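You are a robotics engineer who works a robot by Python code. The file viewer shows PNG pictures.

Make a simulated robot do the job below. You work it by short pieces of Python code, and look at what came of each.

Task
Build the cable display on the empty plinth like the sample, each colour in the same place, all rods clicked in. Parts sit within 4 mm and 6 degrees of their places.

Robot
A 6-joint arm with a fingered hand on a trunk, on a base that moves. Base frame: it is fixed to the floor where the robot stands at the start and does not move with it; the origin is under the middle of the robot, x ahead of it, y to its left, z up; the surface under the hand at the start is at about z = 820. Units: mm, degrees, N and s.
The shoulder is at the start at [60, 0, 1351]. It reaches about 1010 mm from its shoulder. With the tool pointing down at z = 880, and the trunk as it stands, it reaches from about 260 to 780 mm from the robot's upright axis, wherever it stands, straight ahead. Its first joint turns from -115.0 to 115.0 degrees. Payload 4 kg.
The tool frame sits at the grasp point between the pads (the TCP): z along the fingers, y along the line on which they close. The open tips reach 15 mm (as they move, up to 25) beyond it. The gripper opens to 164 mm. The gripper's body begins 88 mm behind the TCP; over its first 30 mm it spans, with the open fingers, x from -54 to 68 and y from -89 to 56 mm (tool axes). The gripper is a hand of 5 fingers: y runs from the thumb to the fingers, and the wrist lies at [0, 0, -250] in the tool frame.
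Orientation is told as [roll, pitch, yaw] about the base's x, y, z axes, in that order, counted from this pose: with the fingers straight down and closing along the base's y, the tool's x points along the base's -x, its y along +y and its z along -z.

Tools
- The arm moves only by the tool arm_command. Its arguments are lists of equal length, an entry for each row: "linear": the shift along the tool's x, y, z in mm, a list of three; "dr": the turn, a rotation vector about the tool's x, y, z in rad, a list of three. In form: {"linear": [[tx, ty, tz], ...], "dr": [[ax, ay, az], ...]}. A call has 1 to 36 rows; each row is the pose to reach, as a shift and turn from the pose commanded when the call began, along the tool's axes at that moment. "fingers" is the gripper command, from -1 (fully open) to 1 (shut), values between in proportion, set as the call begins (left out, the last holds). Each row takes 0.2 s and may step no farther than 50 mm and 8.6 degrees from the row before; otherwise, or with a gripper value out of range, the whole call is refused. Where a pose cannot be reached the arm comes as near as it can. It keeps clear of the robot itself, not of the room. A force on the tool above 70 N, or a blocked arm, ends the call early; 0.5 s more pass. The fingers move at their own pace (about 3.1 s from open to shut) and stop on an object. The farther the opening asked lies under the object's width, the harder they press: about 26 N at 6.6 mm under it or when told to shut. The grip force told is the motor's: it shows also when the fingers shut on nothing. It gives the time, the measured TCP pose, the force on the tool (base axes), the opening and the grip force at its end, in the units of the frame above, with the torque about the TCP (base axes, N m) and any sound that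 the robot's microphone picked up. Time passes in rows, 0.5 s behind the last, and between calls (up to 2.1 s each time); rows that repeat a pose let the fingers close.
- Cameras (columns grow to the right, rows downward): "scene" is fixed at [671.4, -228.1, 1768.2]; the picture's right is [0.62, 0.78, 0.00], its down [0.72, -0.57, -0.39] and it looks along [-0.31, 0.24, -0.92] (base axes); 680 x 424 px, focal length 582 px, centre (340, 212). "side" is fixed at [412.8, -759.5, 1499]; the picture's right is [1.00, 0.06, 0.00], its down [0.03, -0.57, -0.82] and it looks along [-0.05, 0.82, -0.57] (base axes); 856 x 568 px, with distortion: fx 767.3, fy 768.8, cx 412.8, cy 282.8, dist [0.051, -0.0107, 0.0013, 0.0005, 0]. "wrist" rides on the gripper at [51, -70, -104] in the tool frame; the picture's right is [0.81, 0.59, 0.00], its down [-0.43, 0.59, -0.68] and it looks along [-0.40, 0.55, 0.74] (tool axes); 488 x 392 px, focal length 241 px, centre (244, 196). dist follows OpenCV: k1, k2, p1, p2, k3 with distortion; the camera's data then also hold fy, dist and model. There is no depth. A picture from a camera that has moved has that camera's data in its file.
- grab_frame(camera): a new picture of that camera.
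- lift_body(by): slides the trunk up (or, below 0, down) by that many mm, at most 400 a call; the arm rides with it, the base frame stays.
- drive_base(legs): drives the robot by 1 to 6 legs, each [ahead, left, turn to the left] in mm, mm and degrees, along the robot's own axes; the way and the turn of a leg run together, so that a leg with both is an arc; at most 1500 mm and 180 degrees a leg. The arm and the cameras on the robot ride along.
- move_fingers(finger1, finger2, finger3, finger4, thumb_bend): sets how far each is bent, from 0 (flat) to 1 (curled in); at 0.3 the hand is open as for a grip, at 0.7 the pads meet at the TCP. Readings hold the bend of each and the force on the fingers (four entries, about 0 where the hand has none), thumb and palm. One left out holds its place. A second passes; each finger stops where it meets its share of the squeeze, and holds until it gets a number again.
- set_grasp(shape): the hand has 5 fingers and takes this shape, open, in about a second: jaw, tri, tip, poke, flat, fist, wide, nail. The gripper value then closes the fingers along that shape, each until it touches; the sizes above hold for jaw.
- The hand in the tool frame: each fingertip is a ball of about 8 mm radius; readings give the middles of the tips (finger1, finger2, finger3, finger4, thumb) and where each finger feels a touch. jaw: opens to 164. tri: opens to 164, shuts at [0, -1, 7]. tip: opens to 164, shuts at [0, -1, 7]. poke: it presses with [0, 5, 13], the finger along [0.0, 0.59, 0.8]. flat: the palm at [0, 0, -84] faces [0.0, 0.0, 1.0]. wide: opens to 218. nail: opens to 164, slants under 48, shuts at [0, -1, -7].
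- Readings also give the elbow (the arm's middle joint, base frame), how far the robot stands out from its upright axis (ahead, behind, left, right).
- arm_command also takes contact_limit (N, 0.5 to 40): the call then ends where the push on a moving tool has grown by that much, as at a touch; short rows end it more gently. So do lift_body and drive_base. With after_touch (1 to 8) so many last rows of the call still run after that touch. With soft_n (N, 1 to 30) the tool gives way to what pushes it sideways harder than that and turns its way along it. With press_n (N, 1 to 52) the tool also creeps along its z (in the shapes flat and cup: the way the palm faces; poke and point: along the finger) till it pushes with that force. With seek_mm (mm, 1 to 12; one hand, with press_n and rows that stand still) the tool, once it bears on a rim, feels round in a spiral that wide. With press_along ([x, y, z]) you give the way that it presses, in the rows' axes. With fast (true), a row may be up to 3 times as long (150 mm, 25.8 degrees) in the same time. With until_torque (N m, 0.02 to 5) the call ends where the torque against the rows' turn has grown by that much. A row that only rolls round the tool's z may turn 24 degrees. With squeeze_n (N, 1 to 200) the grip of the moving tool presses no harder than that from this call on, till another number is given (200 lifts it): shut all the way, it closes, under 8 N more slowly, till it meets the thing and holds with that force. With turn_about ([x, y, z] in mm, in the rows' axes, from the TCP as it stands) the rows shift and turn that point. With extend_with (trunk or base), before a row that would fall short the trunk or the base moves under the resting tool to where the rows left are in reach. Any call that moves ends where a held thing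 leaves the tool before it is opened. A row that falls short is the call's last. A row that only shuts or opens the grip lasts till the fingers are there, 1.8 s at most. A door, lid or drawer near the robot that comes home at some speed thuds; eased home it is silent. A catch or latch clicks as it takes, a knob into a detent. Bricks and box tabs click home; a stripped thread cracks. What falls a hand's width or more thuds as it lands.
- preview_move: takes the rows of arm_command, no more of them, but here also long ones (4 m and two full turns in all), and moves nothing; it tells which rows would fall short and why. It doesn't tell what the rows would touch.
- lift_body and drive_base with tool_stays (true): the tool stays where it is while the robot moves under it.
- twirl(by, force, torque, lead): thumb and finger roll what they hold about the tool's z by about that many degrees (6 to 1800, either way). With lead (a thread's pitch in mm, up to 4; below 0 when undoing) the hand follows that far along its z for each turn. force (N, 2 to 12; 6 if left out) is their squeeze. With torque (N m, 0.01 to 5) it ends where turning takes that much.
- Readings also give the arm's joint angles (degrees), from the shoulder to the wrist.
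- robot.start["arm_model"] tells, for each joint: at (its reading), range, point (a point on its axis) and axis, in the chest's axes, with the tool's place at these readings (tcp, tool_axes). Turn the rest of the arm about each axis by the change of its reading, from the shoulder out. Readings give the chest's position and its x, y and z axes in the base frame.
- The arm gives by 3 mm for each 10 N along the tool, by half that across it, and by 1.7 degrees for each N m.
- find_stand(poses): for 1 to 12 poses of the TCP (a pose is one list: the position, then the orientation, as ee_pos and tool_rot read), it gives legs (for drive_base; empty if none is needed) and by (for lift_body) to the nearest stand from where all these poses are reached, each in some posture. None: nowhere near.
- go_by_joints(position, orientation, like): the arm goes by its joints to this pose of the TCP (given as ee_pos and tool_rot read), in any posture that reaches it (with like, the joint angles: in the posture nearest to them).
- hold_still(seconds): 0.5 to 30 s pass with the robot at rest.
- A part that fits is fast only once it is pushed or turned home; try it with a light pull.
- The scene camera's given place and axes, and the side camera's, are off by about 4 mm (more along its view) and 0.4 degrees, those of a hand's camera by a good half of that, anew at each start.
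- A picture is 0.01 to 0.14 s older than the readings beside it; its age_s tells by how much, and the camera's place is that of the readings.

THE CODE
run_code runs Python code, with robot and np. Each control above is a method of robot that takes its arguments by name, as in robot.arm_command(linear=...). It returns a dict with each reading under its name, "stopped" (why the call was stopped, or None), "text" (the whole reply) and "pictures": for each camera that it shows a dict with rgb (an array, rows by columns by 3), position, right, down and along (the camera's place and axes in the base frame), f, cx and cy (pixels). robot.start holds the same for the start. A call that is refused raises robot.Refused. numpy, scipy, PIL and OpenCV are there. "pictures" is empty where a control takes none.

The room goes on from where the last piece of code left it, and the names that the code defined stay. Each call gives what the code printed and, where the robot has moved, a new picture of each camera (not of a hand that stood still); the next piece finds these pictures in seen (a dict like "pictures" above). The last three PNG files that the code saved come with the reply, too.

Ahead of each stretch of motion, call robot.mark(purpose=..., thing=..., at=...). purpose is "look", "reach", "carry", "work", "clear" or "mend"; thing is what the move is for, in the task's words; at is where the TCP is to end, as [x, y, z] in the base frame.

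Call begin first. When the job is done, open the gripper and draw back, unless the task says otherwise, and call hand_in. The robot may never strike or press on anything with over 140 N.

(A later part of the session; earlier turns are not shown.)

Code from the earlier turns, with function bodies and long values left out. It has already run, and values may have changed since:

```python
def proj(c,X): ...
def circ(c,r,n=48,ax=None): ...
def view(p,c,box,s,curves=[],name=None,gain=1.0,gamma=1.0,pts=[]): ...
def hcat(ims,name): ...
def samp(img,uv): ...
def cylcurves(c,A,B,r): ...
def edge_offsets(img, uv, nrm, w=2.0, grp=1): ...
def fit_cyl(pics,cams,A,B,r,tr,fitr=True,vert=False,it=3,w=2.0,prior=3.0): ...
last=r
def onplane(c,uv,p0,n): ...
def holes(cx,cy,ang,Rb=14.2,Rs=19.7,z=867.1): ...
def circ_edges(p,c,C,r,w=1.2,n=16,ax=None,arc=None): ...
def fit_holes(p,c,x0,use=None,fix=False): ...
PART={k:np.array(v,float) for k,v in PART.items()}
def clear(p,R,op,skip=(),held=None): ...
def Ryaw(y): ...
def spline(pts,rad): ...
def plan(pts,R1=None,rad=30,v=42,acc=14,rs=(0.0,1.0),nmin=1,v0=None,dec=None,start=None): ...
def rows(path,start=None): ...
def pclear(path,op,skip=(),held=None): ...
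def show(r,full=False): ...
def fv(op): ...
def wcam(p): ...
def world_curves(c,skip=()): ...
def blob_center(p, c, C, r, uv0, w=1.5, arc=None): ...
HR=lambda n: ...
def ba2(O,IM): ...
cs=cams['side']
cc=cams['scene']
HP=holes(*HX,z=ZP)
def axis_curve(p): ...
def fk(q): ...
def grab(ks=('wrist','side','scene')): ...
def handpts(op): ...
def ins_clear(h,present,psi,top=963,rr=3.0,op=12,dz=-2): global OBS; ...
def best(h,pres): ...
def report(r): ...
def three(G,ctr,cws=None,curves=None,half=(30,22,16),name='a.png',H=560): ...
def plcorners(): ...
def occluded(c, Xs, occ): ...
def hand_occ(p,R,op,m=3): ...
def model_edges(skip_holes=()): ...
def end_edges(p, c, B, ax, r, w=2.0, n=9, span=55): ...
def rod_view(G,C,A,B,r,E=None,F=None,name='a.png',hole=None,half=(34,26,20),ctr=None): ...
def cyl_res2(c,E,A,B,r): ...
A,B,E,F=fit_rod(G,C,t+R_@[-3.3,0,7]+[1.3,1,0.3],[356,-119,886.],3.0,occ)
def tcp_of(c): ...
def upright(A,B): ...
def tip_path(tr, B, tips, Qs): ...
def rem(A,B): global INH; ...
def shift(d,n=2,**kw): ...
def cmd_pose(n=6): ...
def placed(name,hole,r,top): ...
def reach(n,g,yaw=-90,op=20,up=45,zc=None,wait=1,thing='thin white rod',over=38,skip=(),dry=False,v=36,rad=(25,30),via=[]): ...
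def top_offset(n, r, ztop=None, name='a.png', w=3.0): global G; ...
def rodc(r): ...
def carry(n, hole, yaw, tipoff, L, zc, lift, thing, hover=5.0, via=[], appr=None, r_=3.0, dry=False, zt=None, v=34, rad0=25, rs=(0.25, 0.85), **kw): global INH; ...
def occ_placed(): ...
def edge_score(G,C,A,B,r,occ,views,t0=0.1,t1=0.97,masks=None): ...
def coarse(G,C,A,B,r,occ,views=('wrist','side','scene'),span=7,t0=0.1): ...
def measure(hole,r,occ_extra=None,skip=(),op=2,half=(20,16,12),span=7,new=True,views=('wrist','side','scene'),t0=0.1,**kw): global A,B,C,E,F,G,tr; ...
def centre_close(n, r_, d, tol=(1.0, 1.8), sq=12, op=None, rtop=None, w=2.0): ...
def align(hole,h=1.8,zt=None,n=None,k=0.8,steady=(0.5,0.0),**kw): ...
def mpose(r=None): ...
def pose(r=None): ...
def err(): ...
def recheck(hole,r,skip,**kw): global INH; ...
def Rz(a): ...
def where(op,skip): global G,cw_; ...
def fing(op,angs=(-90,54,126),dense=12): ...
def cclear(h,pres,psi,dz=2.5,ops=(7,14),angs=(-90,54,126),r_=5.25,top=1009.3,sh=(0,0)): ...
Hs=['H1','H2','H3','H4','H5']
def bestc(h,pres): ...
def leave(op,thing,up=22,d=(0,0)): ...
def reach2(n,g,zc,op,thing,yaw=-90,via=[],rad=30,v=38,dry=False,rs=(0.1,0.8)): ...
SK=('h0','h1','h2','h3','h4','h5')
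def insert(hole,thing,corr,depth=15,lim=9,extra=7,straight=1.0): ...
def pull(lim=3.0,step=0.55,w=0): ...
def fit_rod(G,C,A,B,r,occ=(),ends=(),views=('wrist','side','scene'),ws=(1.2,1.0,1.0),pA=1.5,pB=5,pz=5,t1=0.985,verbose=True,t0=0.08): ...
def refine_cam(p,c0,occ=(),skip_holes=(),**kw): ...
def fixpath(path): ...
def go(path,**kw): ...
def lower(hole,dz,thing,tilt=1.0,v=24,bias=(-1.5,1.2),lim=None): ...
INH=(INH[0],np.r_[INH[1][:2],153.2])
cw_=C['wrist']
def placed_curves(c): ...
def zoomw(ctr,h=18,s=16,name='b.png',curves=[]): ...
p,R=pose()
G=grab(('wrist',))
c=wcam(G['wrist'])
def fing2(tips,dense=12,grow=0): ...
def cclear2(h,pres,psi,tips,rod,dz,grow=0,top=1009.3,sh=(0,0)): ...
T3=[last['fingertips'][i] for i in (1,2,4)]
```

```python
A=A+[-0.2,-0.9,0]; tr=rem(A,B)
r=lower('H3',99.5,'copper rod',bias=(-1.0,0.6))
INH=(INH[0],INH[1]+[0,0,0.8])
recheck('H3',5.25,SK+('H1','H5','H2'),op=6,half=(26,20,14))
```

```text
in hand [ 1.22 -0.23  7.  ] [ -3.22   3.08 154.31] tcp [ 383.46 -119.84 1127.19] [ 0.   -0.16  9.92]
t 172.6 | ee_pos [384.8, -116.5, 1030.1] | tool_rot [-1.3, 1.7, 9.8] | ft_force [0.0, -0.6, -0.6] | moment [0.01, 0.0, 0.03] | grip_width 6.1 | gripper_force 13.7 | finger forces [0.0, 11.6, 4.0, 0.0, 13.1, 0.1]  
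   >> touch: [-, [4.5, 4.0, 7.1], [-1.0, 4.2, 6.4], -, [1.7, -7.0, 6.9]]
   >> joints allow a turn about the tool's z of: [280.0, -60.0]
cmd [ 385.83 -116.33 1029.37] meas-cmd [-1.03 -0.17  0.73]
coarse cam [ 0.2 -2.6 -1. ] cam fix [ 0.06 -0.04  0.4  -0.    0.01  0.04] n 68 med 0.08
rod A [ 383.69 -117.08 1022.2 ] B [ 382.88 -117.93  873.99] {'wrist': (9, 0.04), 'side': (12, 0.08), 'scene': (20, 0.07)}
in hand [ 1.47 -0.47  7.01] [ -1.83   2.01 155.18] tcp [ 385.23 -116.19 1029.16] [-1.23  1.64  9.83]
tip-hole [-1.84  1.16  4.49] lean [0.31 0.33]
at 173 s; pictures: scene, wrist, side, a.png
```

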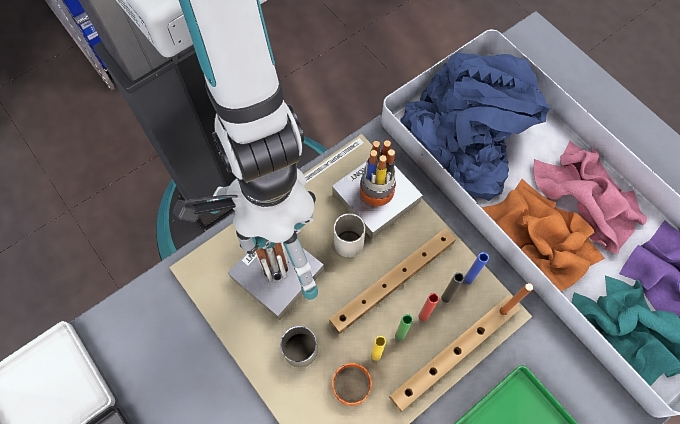

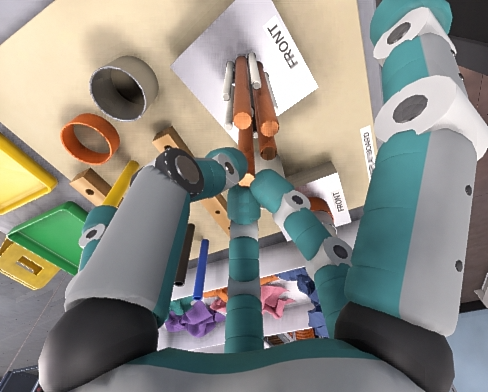

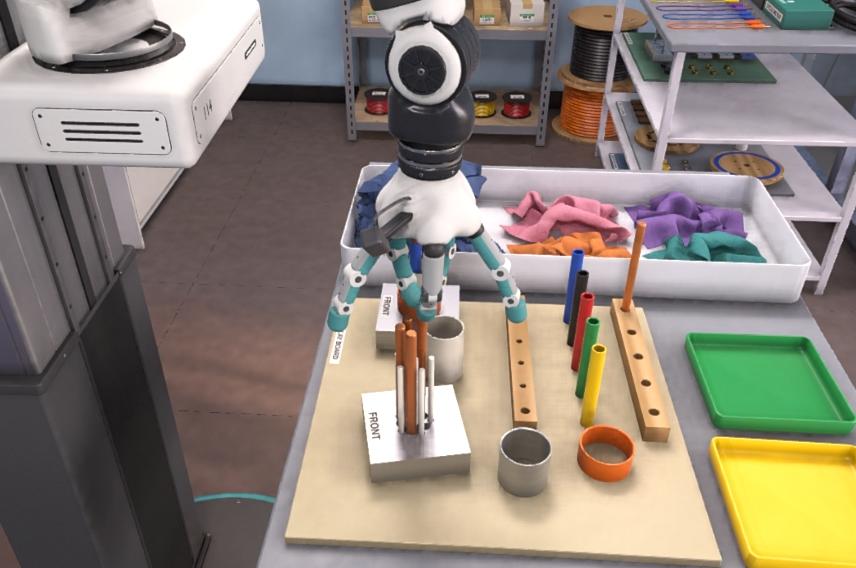

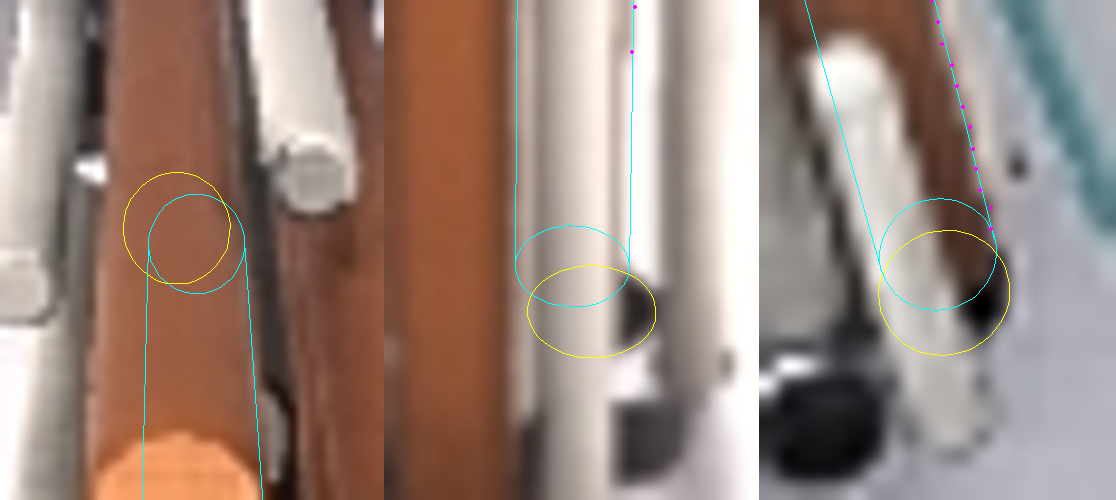

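```python
def big(name='b.png'):
    u,v=proj(cs,(A+B)/2); u2,v2=proj(cc,B)
    hcat([view(G['side'],cs,(u-14,v-58,u+16,v+62),8,cylcurves(cs,A,B,5.25),pts=[e[2] for e in E['side']]),view(G['side'],cs,(u-14,v-58,u+16,v+62),8),
      view(G['scene'],cc,(u2-16,v2-30,u2+12,v2+10),12,cylcurves(cc,A,B,5.25),pts=[e[2] for e in E['scene']]),view(G['scene'],cc,(u2-16,v2-30,u2+12,v2+10),12)],name)
big()
```

```text
at 173 s; pictures: b.png
```

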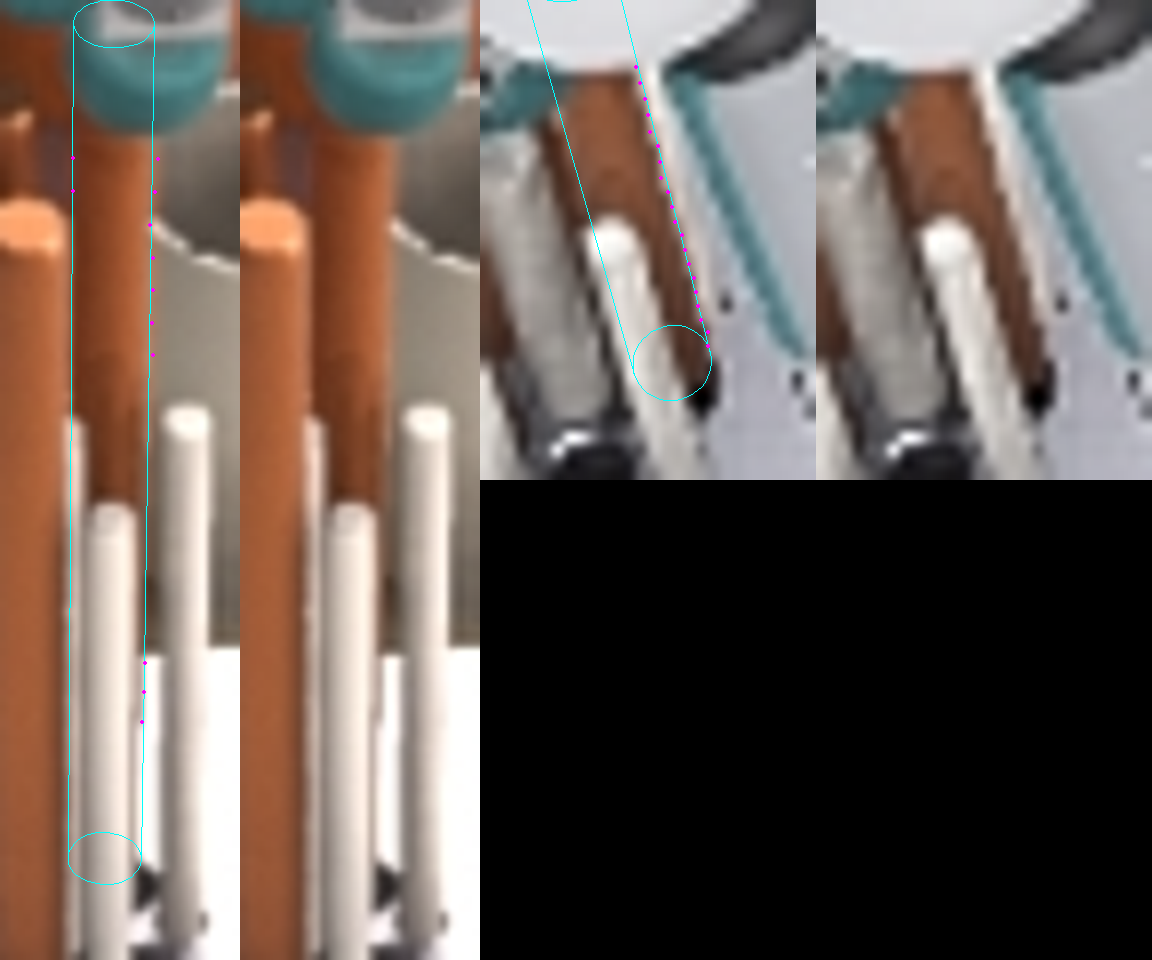

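```python
r=shift([1.4,-0.7,-2.3],n=1); err()
recheck('H3',5.25,SK+('H1','H5','H2'),op=6,half=(26,20,14)); big()
```

```text
t 173.3 | ee_pos [388.2, -117.6, 1026.8] | tool_rot [-1.3, 1.7, 9.8] | ft_force [0.1, 0.2, -0.7] | moment [-0.01, 0.01, 0.0] | grip_width 6.1 | gripper_force 14.1 | finger forces [0.0, 12.0, 4.0, 0.0, 13.4, 0.0]  
   >> touch: [-, [4.7, 3.6, 6.7], [-1.2, 2.4, 6.6], -, [0.6, -7.0, 6.2]]
   >> joints allow a turn about the tool's z of: [280.0, -60.0]
cmd [ 387.35 -117.16 1026.84] meas-cmd [ 0.85 -0.44 -0.04]
coarse cam [ 0.9 -1.9 -2.5] cam fix [-0.07  0.24  0.34  0.01  0.   -0.01] n 67 med 0.09
rod A [ 385.38 -119.19 1019.55] B [ 384.3  -119.77  871.34] {'wrist': (9, 0.05), 'side': (12, 0.06), 'scene': (23, 0.06)}
in hand [ 2.08 -0.62  7.04] [ -0.89   2.2  155.2 ] tcp [ 387.49 -118.04 1026.51] [-1.24  1.6   9.82]
tip-hole [-0.42 -0.68  1.84] lean [0.42 0.23]
at 173 s; pictures: scene, wrist, side, a.png, b.png
```

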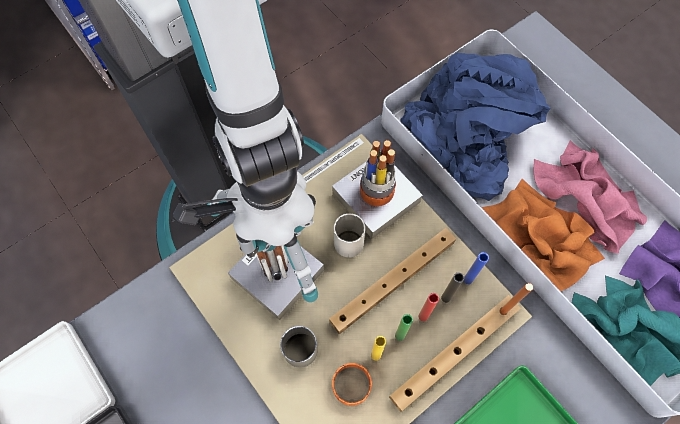

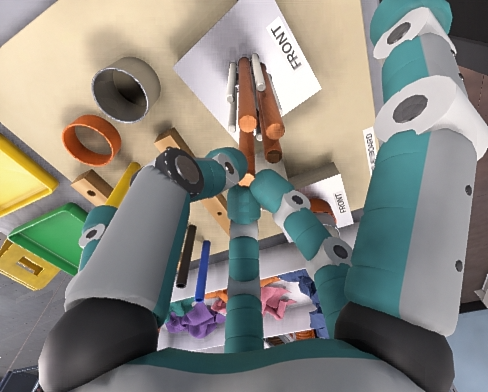

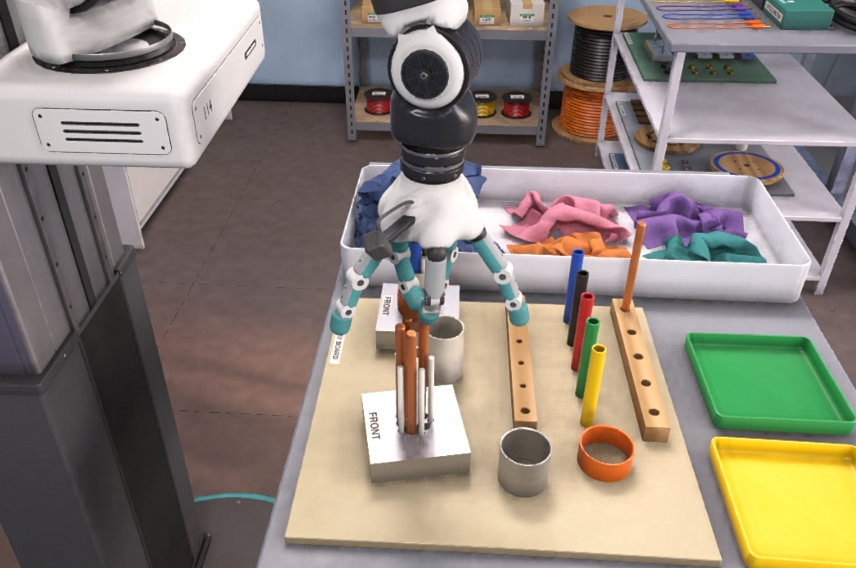

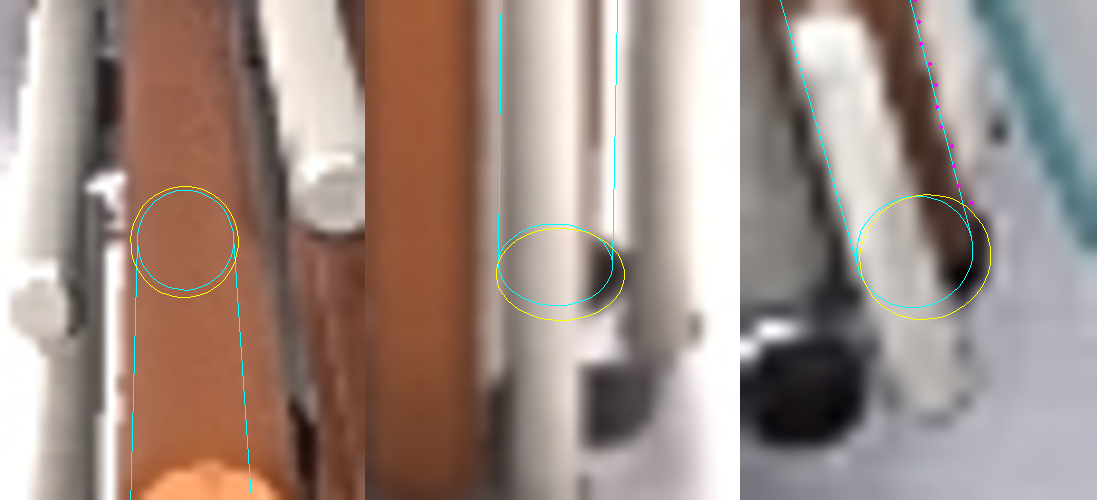

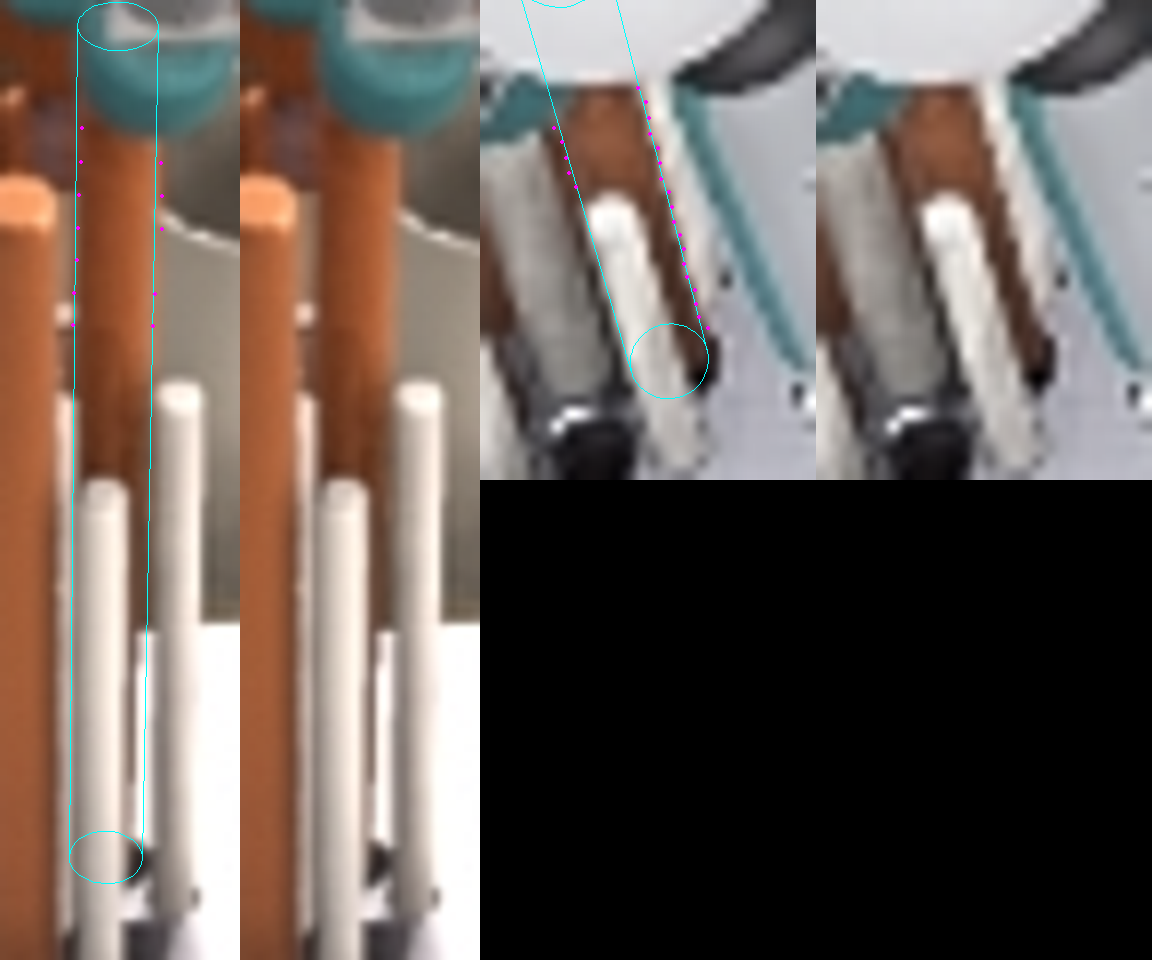

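```python
img=G['side']['rgb'].astype(float)
for z in (1000,985,915,905,895,885):
    u,v=proj(cs,[HP['H3'][0],HP['H3'][1],z]); row=samp(img,np.c_[u+np.arange(-7,9.1,1.0),np.full(17,v)])
    print(z,round(u,1),row[:,2].round().astype(int).tolist(), 'edge if centred',round(proj(cs,[HP['H3'][0]+5.25,HP['H3'][1],z])[0]-u,2))
print()
for z in (915,895):
    u,v=proj(cs,[HP['h3'][0],HP['h3'][1],z]); row=samp(img,np.c_[u+np.arange(-7,9.1,1.0),np.full(17,v)])
    print('h3',z,row[:,2].round().astype(int).tolist(),round(proj(cs,[HP['h3'][0]+3,HP['h3'][1],z])[0]-u,2))
```

```text
1000 423.1 [68, 62, 56, 47, 34, 29, 32, 38, 45, 52, 59, 72, 90, 90, 84, 89, 86] edge if centred 4.98
985 423.0 [89, 94, 86, 55, 34, 34, 39, 44, 47, 50, 55, 69, 87, 101, 119, 139, 150] edge if centred 4.93
915 422.8 [67, 137, 154, 125, 158, 185, 207, 227, 231, 157, 65, 78, 89, 106, 138, 168, 202] edge if centred 4.7
905 422.7 [67, 140, 159, 125, 160, 184, 207, 229, 230, 154, 131, 257, 221, 141, 129, 162, 193] edge if centred 4.67
895 422.7 [62, 132, 155, 121, 155, 183, 204, 230, 225, 137, 124, 246, 200, 125, 123, 157, 193] edge if centred 4.64
885 422.7 [57, 115, 153, 120, 151, 176, 200, 227, 222, 148, 158, 250, 206, 127, 118, 153, 189] edge if centred 4.61

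h3 915 [218, 118, 133, 225, 186, 127, 139, 174, 207, 232, 249, 255, 255, 255, 255, 255, 255] 2.71
h3 895 [207, 118, 160, 250, 180, 117, 125, 162, 200, 234, 251, 253, 255, 254, 255, 255, 255] 2.67
at 173 s; pictures: none, as the robot has not moved
```

```python
p,R=pose()
r=go([(p+[0,0,2.0],R),(p+[0.7,0,2.2],R)]); err()
INH=(INH[0],np.array([-0.3,2.0,156.8]))
recheck('H3',5.25,SK+('H1','H5','H2'),op=6,half=(26,20,14))
def prof(h,zs):
    img=G['side']['rgb'].astype(float)
    for z in zs:
        u,v=proj(cs,[HP[h][0],HP[h][1],z]); row=samp(img,np.c_[u+np.arange(-7,9.1,1.0),np.full(17,v)])
        print(z,row[:,2].round().astype(int).tolist())
prof('H3',(985,905,895,885))
```

```text
t 174.2 | ee_pos [388.0, -117.8, 1028.9] | tool_rot [-1.3, 1.6, 9.8] | ft_force [0.0, 0.1, -0.6] | moment [0.0, 0.0, 0.0] | grip_width 6.2 | gripper_force 14.1 | finger forces [0.1, 12.3, 3.6, 0.1, 13.6, 0.0]  
   >> touch: [-, [4.7, 3.5, 7.1], [-1.4, 2.7, 5.9], -, [1.7, -7.1, 6.3]]
   >> joints allow a turn about the tool's z of: [280.0, -60.0]
cmd [ 387.84 -117.16 1029.24] meas-cmd [ 0.16 -0.64 -0.34]
coarse cam [ 0.2 -1.9 -2.5] cam fix [-0.14 -0.07  0.58 -0.01  0.03 -0.01] n 65 med 0.1
rod A [ 386.59 -119.13 1021.43] B [ 385.47 -118.37  871.63] {'wrist': (12, 0.08), 'side': (13, 0.12), 'scene': (24, 0.05)}
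in hand [ 2.06 -1.08  7.05] [ -1.14   3.26 156.75] tcp [ 388.59 -117.52 1028.39] [-1.3   1.6   9.85]
tip-hole [0.75 0.73 2.13] lean [ 0.43 -0.29]
985 [90, 93, 98, 91, 59, 35, 33, 37, 40, 43, 48, 52, 61, 75, 100, 126, 138]
905 [67, 139, 158, 122, 156, 185, 208, 229, 230, 156, 55, 53, 94, 112, 132, 161, 192]
895 [62, 133, 156, 121, 155, 182, 206, 228, 226, 139, 53, 60, 94, 113, 125, 157, 193]
885 [56, 114, 152, 115, 144, 174, 201, 227, 225, 139, 59, 93, 151, 119, 120, 151, 188]
at 174 s; pictures: scene, wrist, side, a.png
```

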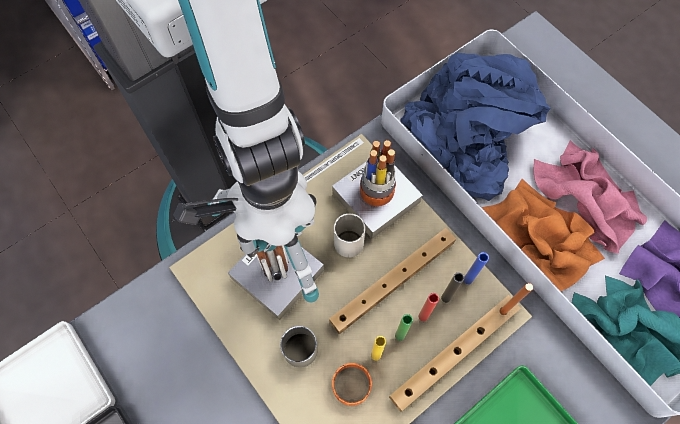

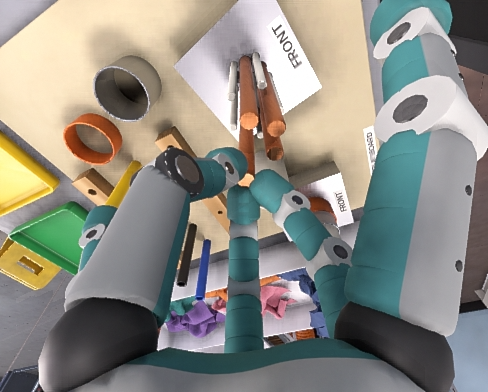

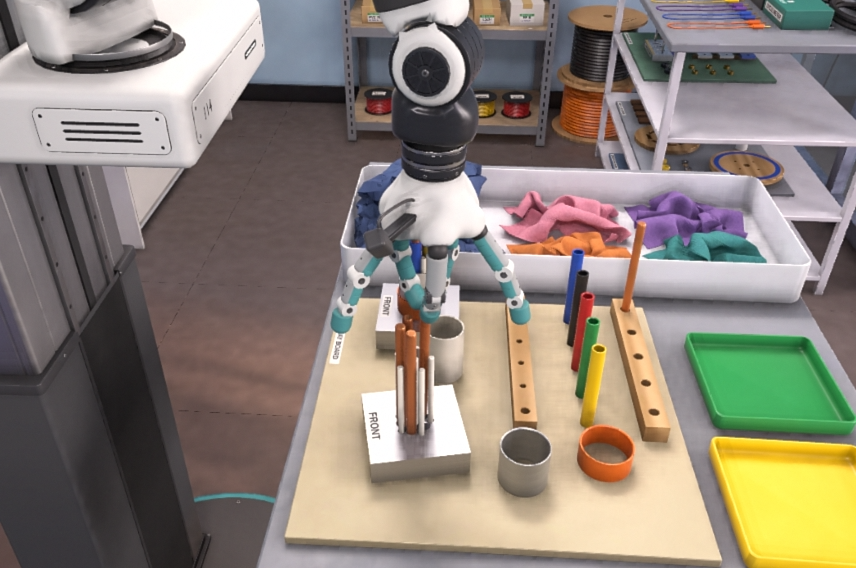

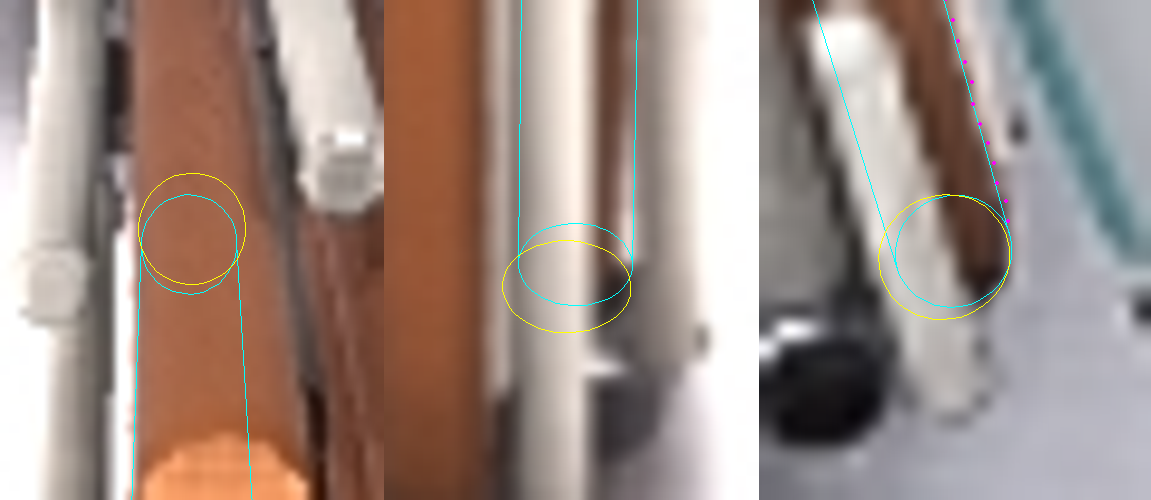

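```python
def part_insert(corr,h,depth,topshift,dyaw,Apos,lim=3.5,thing='copper rod'):
    p,R=pose(); e=np.array(corr,float); s=np.array(topshift,float)
    zs=[0.4*h,h+0.6,h+2.6,h+5,h+7.3,h+9.3,h+depth]; path=[]
    for z in zs:
        u=np.clip((z-h-1.5)/5.5,0,1); Q=Rz(dyaw*u); arm=np.r_[(tr-Apos)[:2],0]
        path.append((p+np.r_[e+s*u,-z]+Q@arm-arm,Q@R))
    robot.mark(purpose="work",thing=thing,at=path[-1][0].round(1).tolist())
    r=go(path,contact_limit=lim); print('depth',round(p[2]-pose()[0][2]-h,1)); return r
r=part_insert((0,-0.6),2.1,11.3,(-2.2,0.9),-10,A)
t,R_=where(6,SK+('H1','H5','H2','H3')); print('rod top off',(t+R_@[2.1,-1,7])[:2]-HP['H3'][:2])
view(G['wrist'],cw_,(204,130,304,220),6,[circ([*HP[k][:2],1009.3],5.25) for k in Hs],'a.png')
```

```text
t 176.1 | ee_pos [387.3, -118.9, 1015.1] | tool_rot [-1.3, 1.8, 0.2] | ft_force [0.2, 0.1, -2.0] | moment [0.01, -0.04, -0.01] | grip_width 6.2 | gripper_force 14.2 | finger forces [0.0, 12.1, 3.5, 0.0, 13.9, 0.0]  
   >> touch: [-, [4.7, 3.5, 5.9], [-0.8, 3.0, 5.2], -, [0.2, -6.8, 6.5]]
   >> joints allow a turn about the tool's z of: [270.0, -70.0]
depth 11.4
coarse cam [ 0.2 -1.2 -1. ] cam fix [ 0.13 -0.14  0.1  -0.    0.04 -0.01] n 67 med 0.09
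true [ 387.55 -118.14 1015.23] [-1.24  1.78  0.22]
cmd [ 385.93 -117.12 1015.74] meas-cmd [ 1.37 -1.78 -0.64]
rod top off [ 0.52 -0.2 ]
at 176 s; pictures: scene, wrist, side, a.png
```

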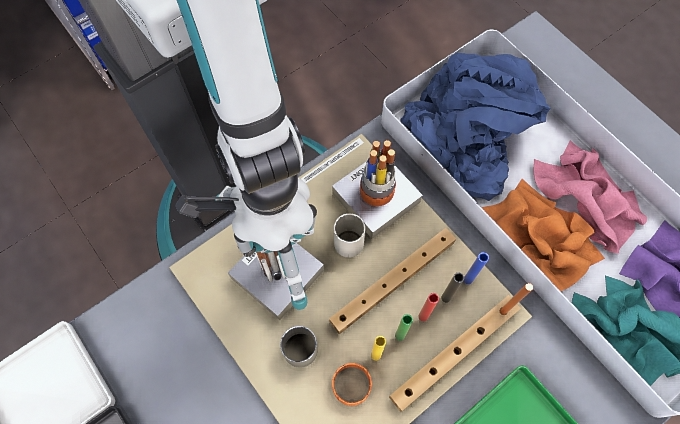

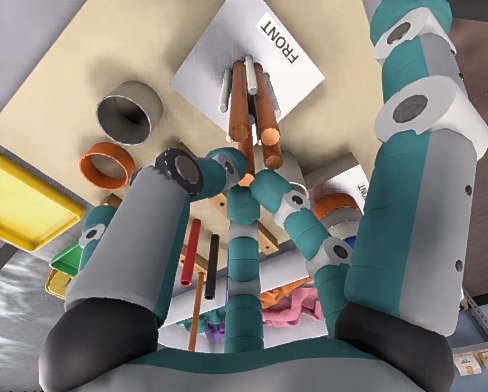

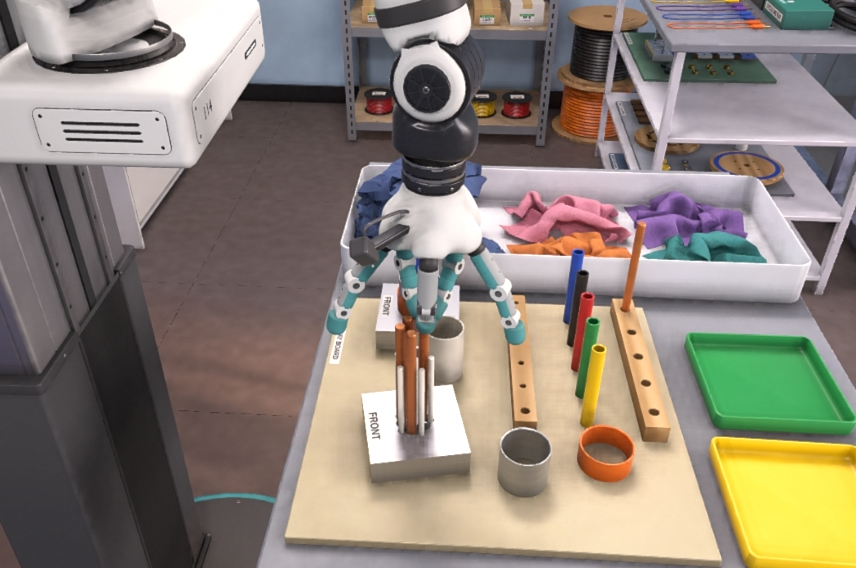

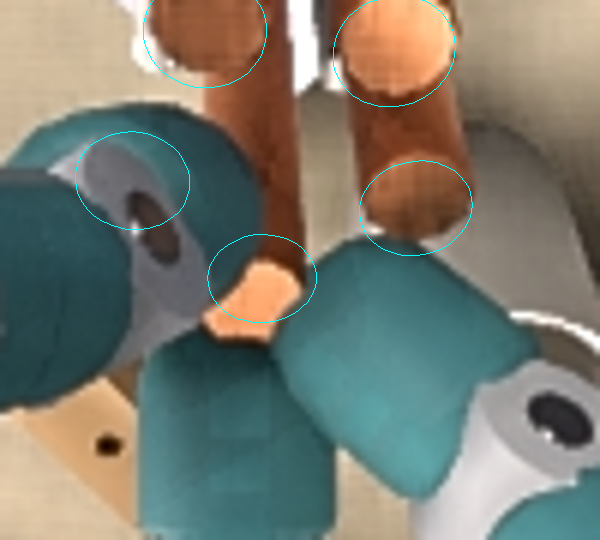

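```python
p,R=pose()
r=go([(p+[-0.1,0,-z],R) for z in (1.8,3.6,5.4,7.2,9,10.8)],contact_limit=9)
if 'snap' in r['text']: r=pull(w=0.6)
```

```text
t 177.9 | ee_pos [386.3, -117.2, 1010.2] | tool_rot [-1.3, 1.9, 0.2] | ft_force [-0.9, 0.4, 0.9] | moment [-0.02, 0.04, 0.01] | grip_width 6.1 | gripper_force 13.9 | finger forces [0.0, 13.8, 3.2, 0.0, 13.8, 0.1] | STOP stopped in row 6: the force on the tool changed by as much as was asked; the commanded pose now lies on the row's line, as far along as the tool got
   >> touch: [-, [5.4, 3.7, 6.0], [-1.4, 3.9, 6.9], -, [0.4, -6.7, 7.2]]
   >> joints allow a turn about the tool's z of: [270.0, -70.0]
   >> heard: snap
   >> stopped in row 6: the force on the tool changed by as much as was asked; the commanded pose now lies on the row's line, as far along as the tool got
t 180.1 | ee_pos [386.8, -117.2, 1012.0] | tool_rot [-1.3, 1.8, 0.2] | ft_force [-0.5, -1.0, -3.2] | moment [-0.01, -0.04, -0.02] | grip_width 6.1 | gripper_force 14.2 | finger forces [0.1, 11.6, 2.5, 0.0, 13.4, 0.1] | STOP stopped in row 8: the force on the tool changed by as much as was asked; the commanded pose now lies on the row's line, as far along as the tool got
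   >> touch: [-, [5.3, 2.9, 7.5], [-1.4, 2.5, 6.4], -, [1.3, -6.9, 6.6]]
   >> joints allow a turn about the tool's z of: [270.0, -70.0]
   >> stopped in row 8: the force on the tool changed by as much as was asked; the commanded pose now lies on the row's line, as far along as the tool got
rose 2.04
at 180 s; pictures: scene, wrist, side
```

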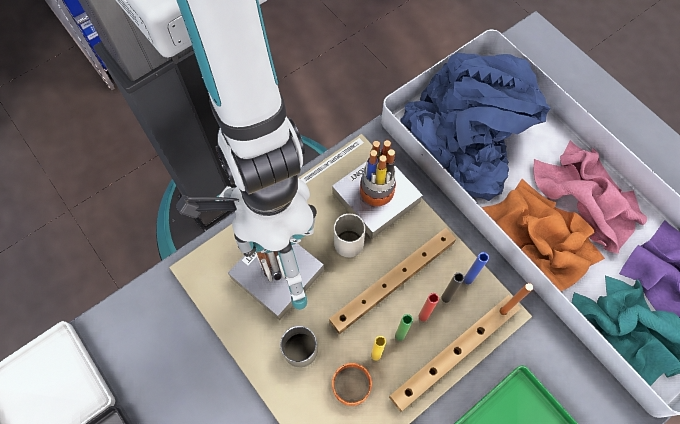

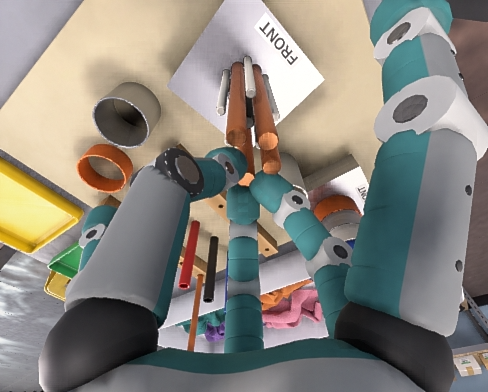

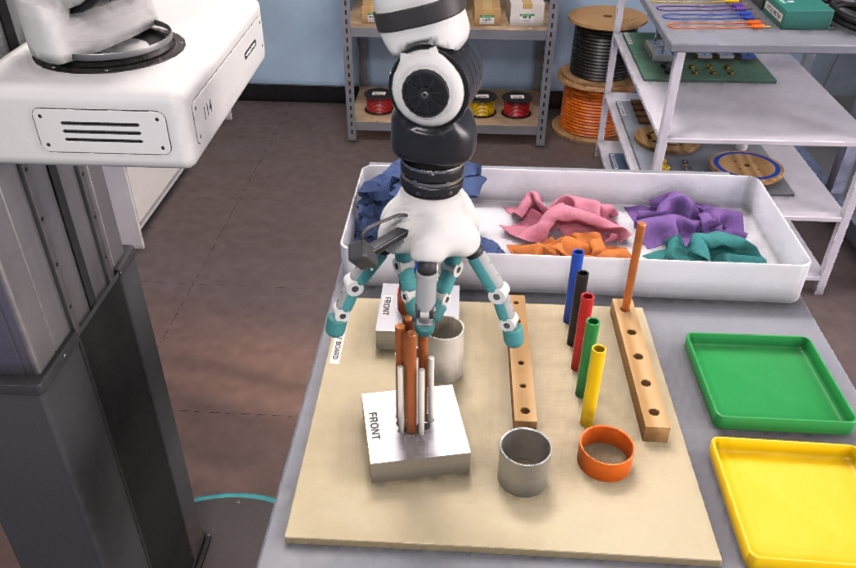

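```python
placed('c4','H3',5.25,1009.3)
leave(12.5,'copper rod',up=18)
g=PART['c5']+[0.4,0.2,3.7]
r=reach2('c5',g,1048,21,'copper rod',v=36,rs=(0.03,0.92))
d=top_offset('c5',5.0,ztop=996.6)
```

```text
t 181.8 | ee_pos [386.1, -114.9, 1028.6] | tool_rot [-1.3, 1.8, 0.3] | ft_force [-0.4, 0.7, 0.8] | moment [-0.02, -0.02, 0.0] | grip_width 12.7 | gripper_force 0.1 | finger forces [0.0, 0.0, 0.0, 0.1, 0.0, 0.0]  
   >> joints allow a turn about the tool's z of: [270.0, -70.0]
rows 22 [(11.2, 'c4'), (25.3, 'c4'), (57.5, 'c4'), (81.6, 'sample'), (49.9, 'sample'), (78.9, 'red'), (79.2, 'black'), (83.9, 'blue'), (79.2, 'blue'), (63.7, 'blue'), (55.1, 'blue')]
end error [ 1.24 -1.07  0.59]
t 186.8 | ee_pos [655.0, 111.8, 999.9] | tool_rot [0.0, -0.2, -90.3] | ft_force [0.1, 0.5, 0.7] | moment [-0.02, 0.01, 0.01] | grip_width 21.1 | gripper_force 0.0 | finger forces [0.1, 0.0, 0.0, 0.0, 0.0, 0.0]  
   >> joints allow a turn about the tool's z of: [160.0, -180.0]
cmd [ 655.03  111.67 1000.05] meas-cmd [-0.03  0.13 -0.15]
top at [654.04 111.69 996.6 ] r 4.94 tcp [ 652.92  110.87 1001.39] offset (base) [ 1.13  0.82 -4.79]
at 187 s; pictures: scene, wrist, side, a.png
```

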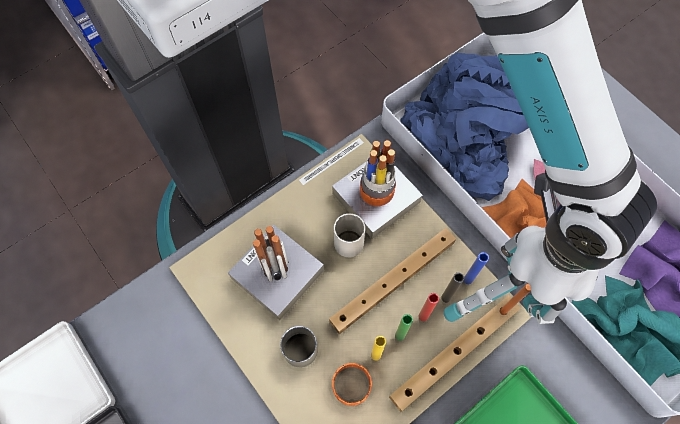

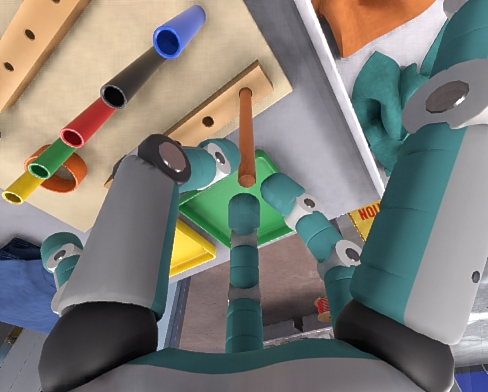

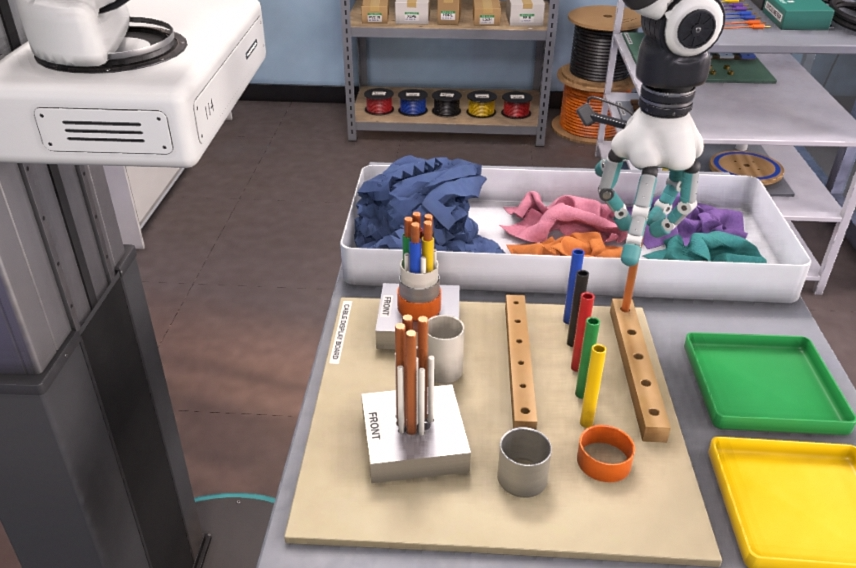

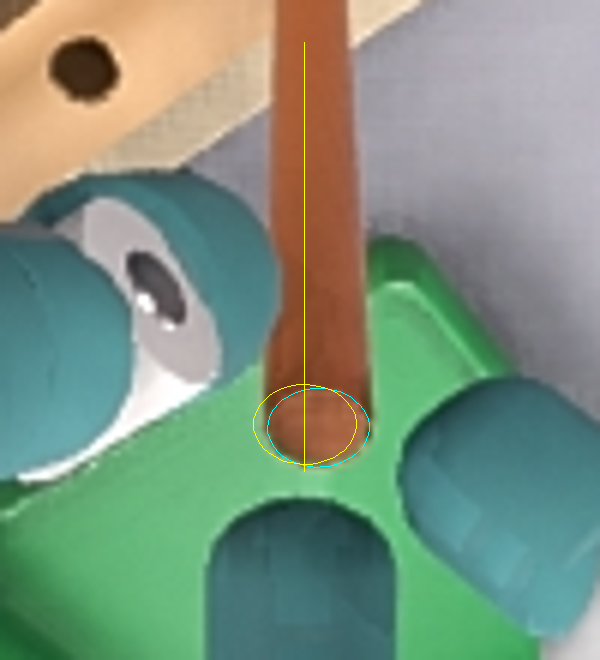

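```python
shift([0.1,0.8,-0.2],n=1)
d=top_offset('c5',5.0,ztop=996.6,w=2.0)
if abs(d[1])<1.2: 
    r=go([pose()],op=0,squeeze_n=14); print(r['fingertips'])
```

```text
t 187.3 | ee_pos [655.1, 114.4, 1000.3] | tool_rot [0.0, -0.2, -90.3] | ft_force [0.6, -0.4, -0.3] | moment [-0.01, 0.02, 0.02] | grip_width 21.1 | gripper_force 0.1 | finger forces [0.1, 0.1, 0.0, 0.0, 0.0, 0.0]  
   >> joints allow a turn about the tool's z of: [160.0, -180.0]
top at [655.33 111.89 996.6 ] r 4.87 tcp [ 654.62  112.79 1001.2 ] offset (base) [ 0.71 -0.91 -4.6 ]
t 188.4 | ee_pos [655.0, 114.3, 1000.2] | tool_rot [0.0, -0.2, -90.3] | ft_force [0.4, -0.1, 0.5] | moment [-0.02, 0.01, -0.03] | grip_width 6.5 | gripper_force 13.9 | finger forces [0.0, 5.2, 4.7, 0.0, 7.7, 0.1]  
   >> mean force: [-0.03, 0.24, 0.35]
   >> touch: [-, [3.3, 5.4, 6.9], [-2.9, 5.9, 6.8], -, [-1.0, -4.9, 7.5]]
   >> joints allow a turn about the tool's z of: [160.0, -180.0]
[[110.1, -36.2, -8.9], [7.2, 8.8, 6.7], [-6.5, 8.9, 6.8], [-111.9, -35.6, -9.7], [-0.3, -11.1, 7.4]]
at 188 s; pictures: scene, wrist, side, a.png
```

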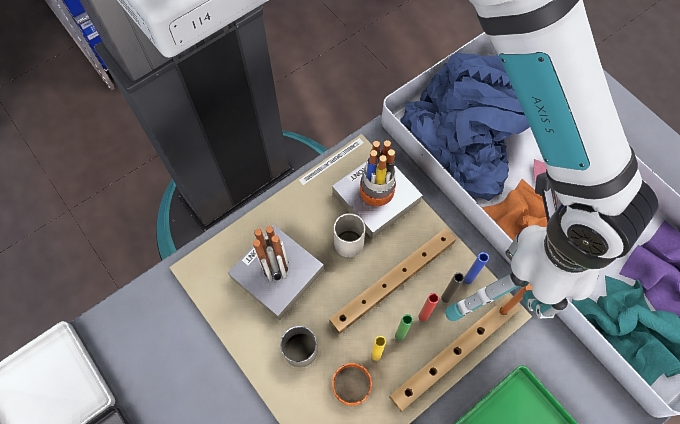

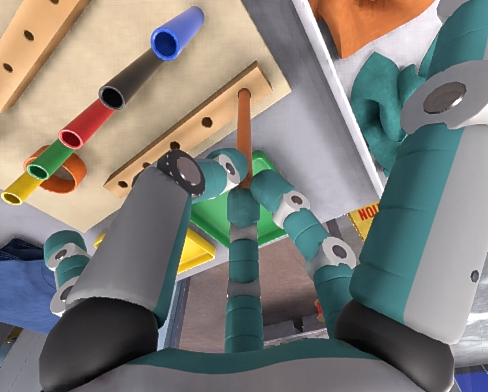

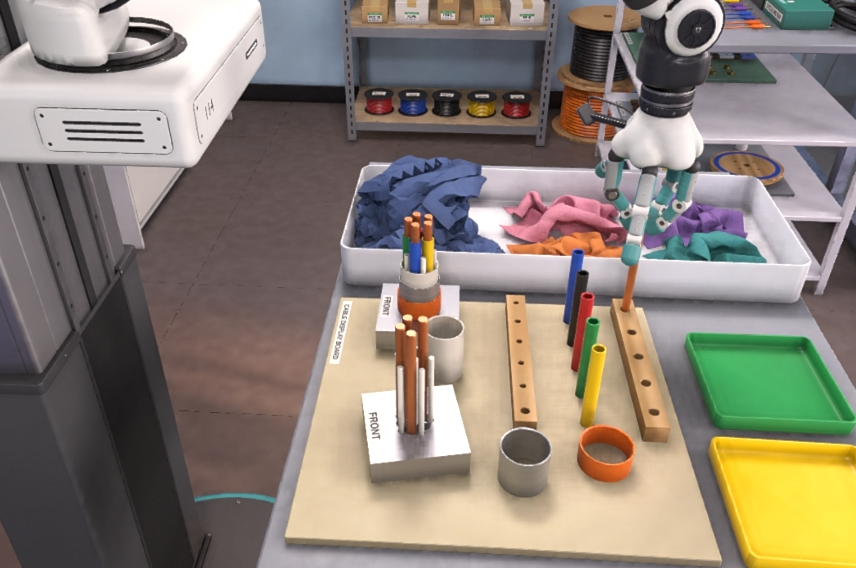

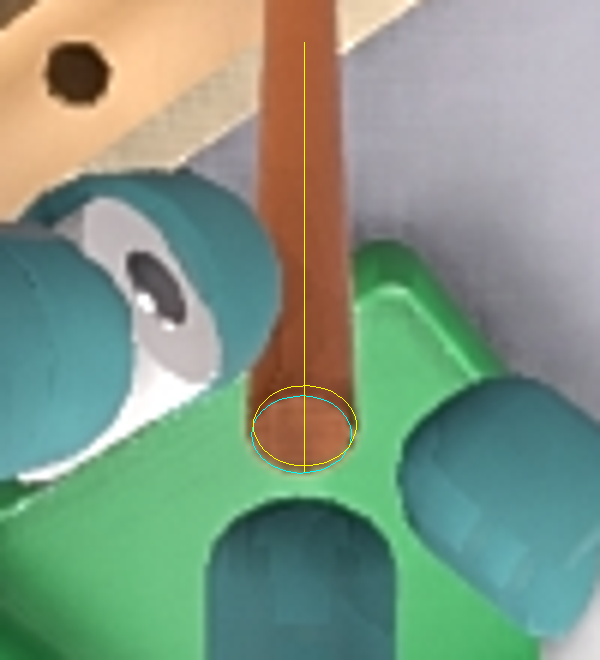

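```python
OFF=np.array([1.5,-1.0,0])
r=carry('c5','H4',-114,(0.2,-0.3),156.8,1146,146,'copper rod',r_=5.25,hover=9,zt=963,rad0=55,v=38,via=[[440,-128,1146]],appr=[6,-1.5],rs=(0.15,0.9)); err()
SK2=SK+('H1','H5','H2','H3')
measure('H4',5.25,skip=SK2,op=6,half=(26,20,14),span=8,ends=('side','scene'),pz=1)
```

```text
rows 19 clear [(32.6, 'mat'), (56.9, 'bin13'), (59.7, 'blue'), (39.6, 'red'), (52.7, 'green'), (91.0, 'yellow'), (49.0, 'c4'), (17.1, 'c4'), (7.7, 'c2')]
end error [-0.56 -0.37 -1.89]
t 192.6 | ee_pos [389.6, -138.4, 1128.7] | tool_rot [0.3, 0.4, -114.0] | ft_force [-0.4, 0.5, -1.1] | moment [0.01, -0.02, 0.04] | grip_width 6.9 | gripper_force 14.0 | finger forces [0.0, 8.2, 7.7, 0.1, 10.8, 0.0]  
   >> touch: [-, [1.7, 5.1, 7.2], [-3.8, 6.0, 7.0], -, [-1.4, -4.6, 6.8]]
   >> joints allow a turn about the tool's z of: [170.0, -170.0]
fk [ 386.46 -138.   1129.37] [23.2, 9.5, 0.0, 136.5, 0.7, 33.9, 0.1] [None, [1.7, 5.1, 7.2], [-3.8, 6.0, 7.0], None, [-1.4, -4.6, 6.8]]
cmd [ 388.91 -135.85 1128.54] meas-cmd [ 0.69 -2.55  0.16]
coarse cam [ 0.9  2.3 -2.5] cam fix [-0.18  0.17  0.05 -0.02  0.02 -0.02] n 62 med 0.15
coarse [ 391.11 -138.39 1120.72] [ 391.98 -139.24  970.93]
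rod A [ 389.81 -136.59 1120.72] B [ 392.86 -138.84  971.79] {'wrist': (45, 0.05), 'side': (39, 0.06), 'scene': (30, 0.1)}
in hand [ 0.08 -1.17  6.99] [ -1.77   2.07 155.93] tcp [ 390.81 -137.17 1127.72] [   0.18    0.39 -113.83]
tip-hole [  4.92  -3.74 102.29] lean [-1.18  0.87]
at 193 s; pictures: scene, wrist, side, a.png
```

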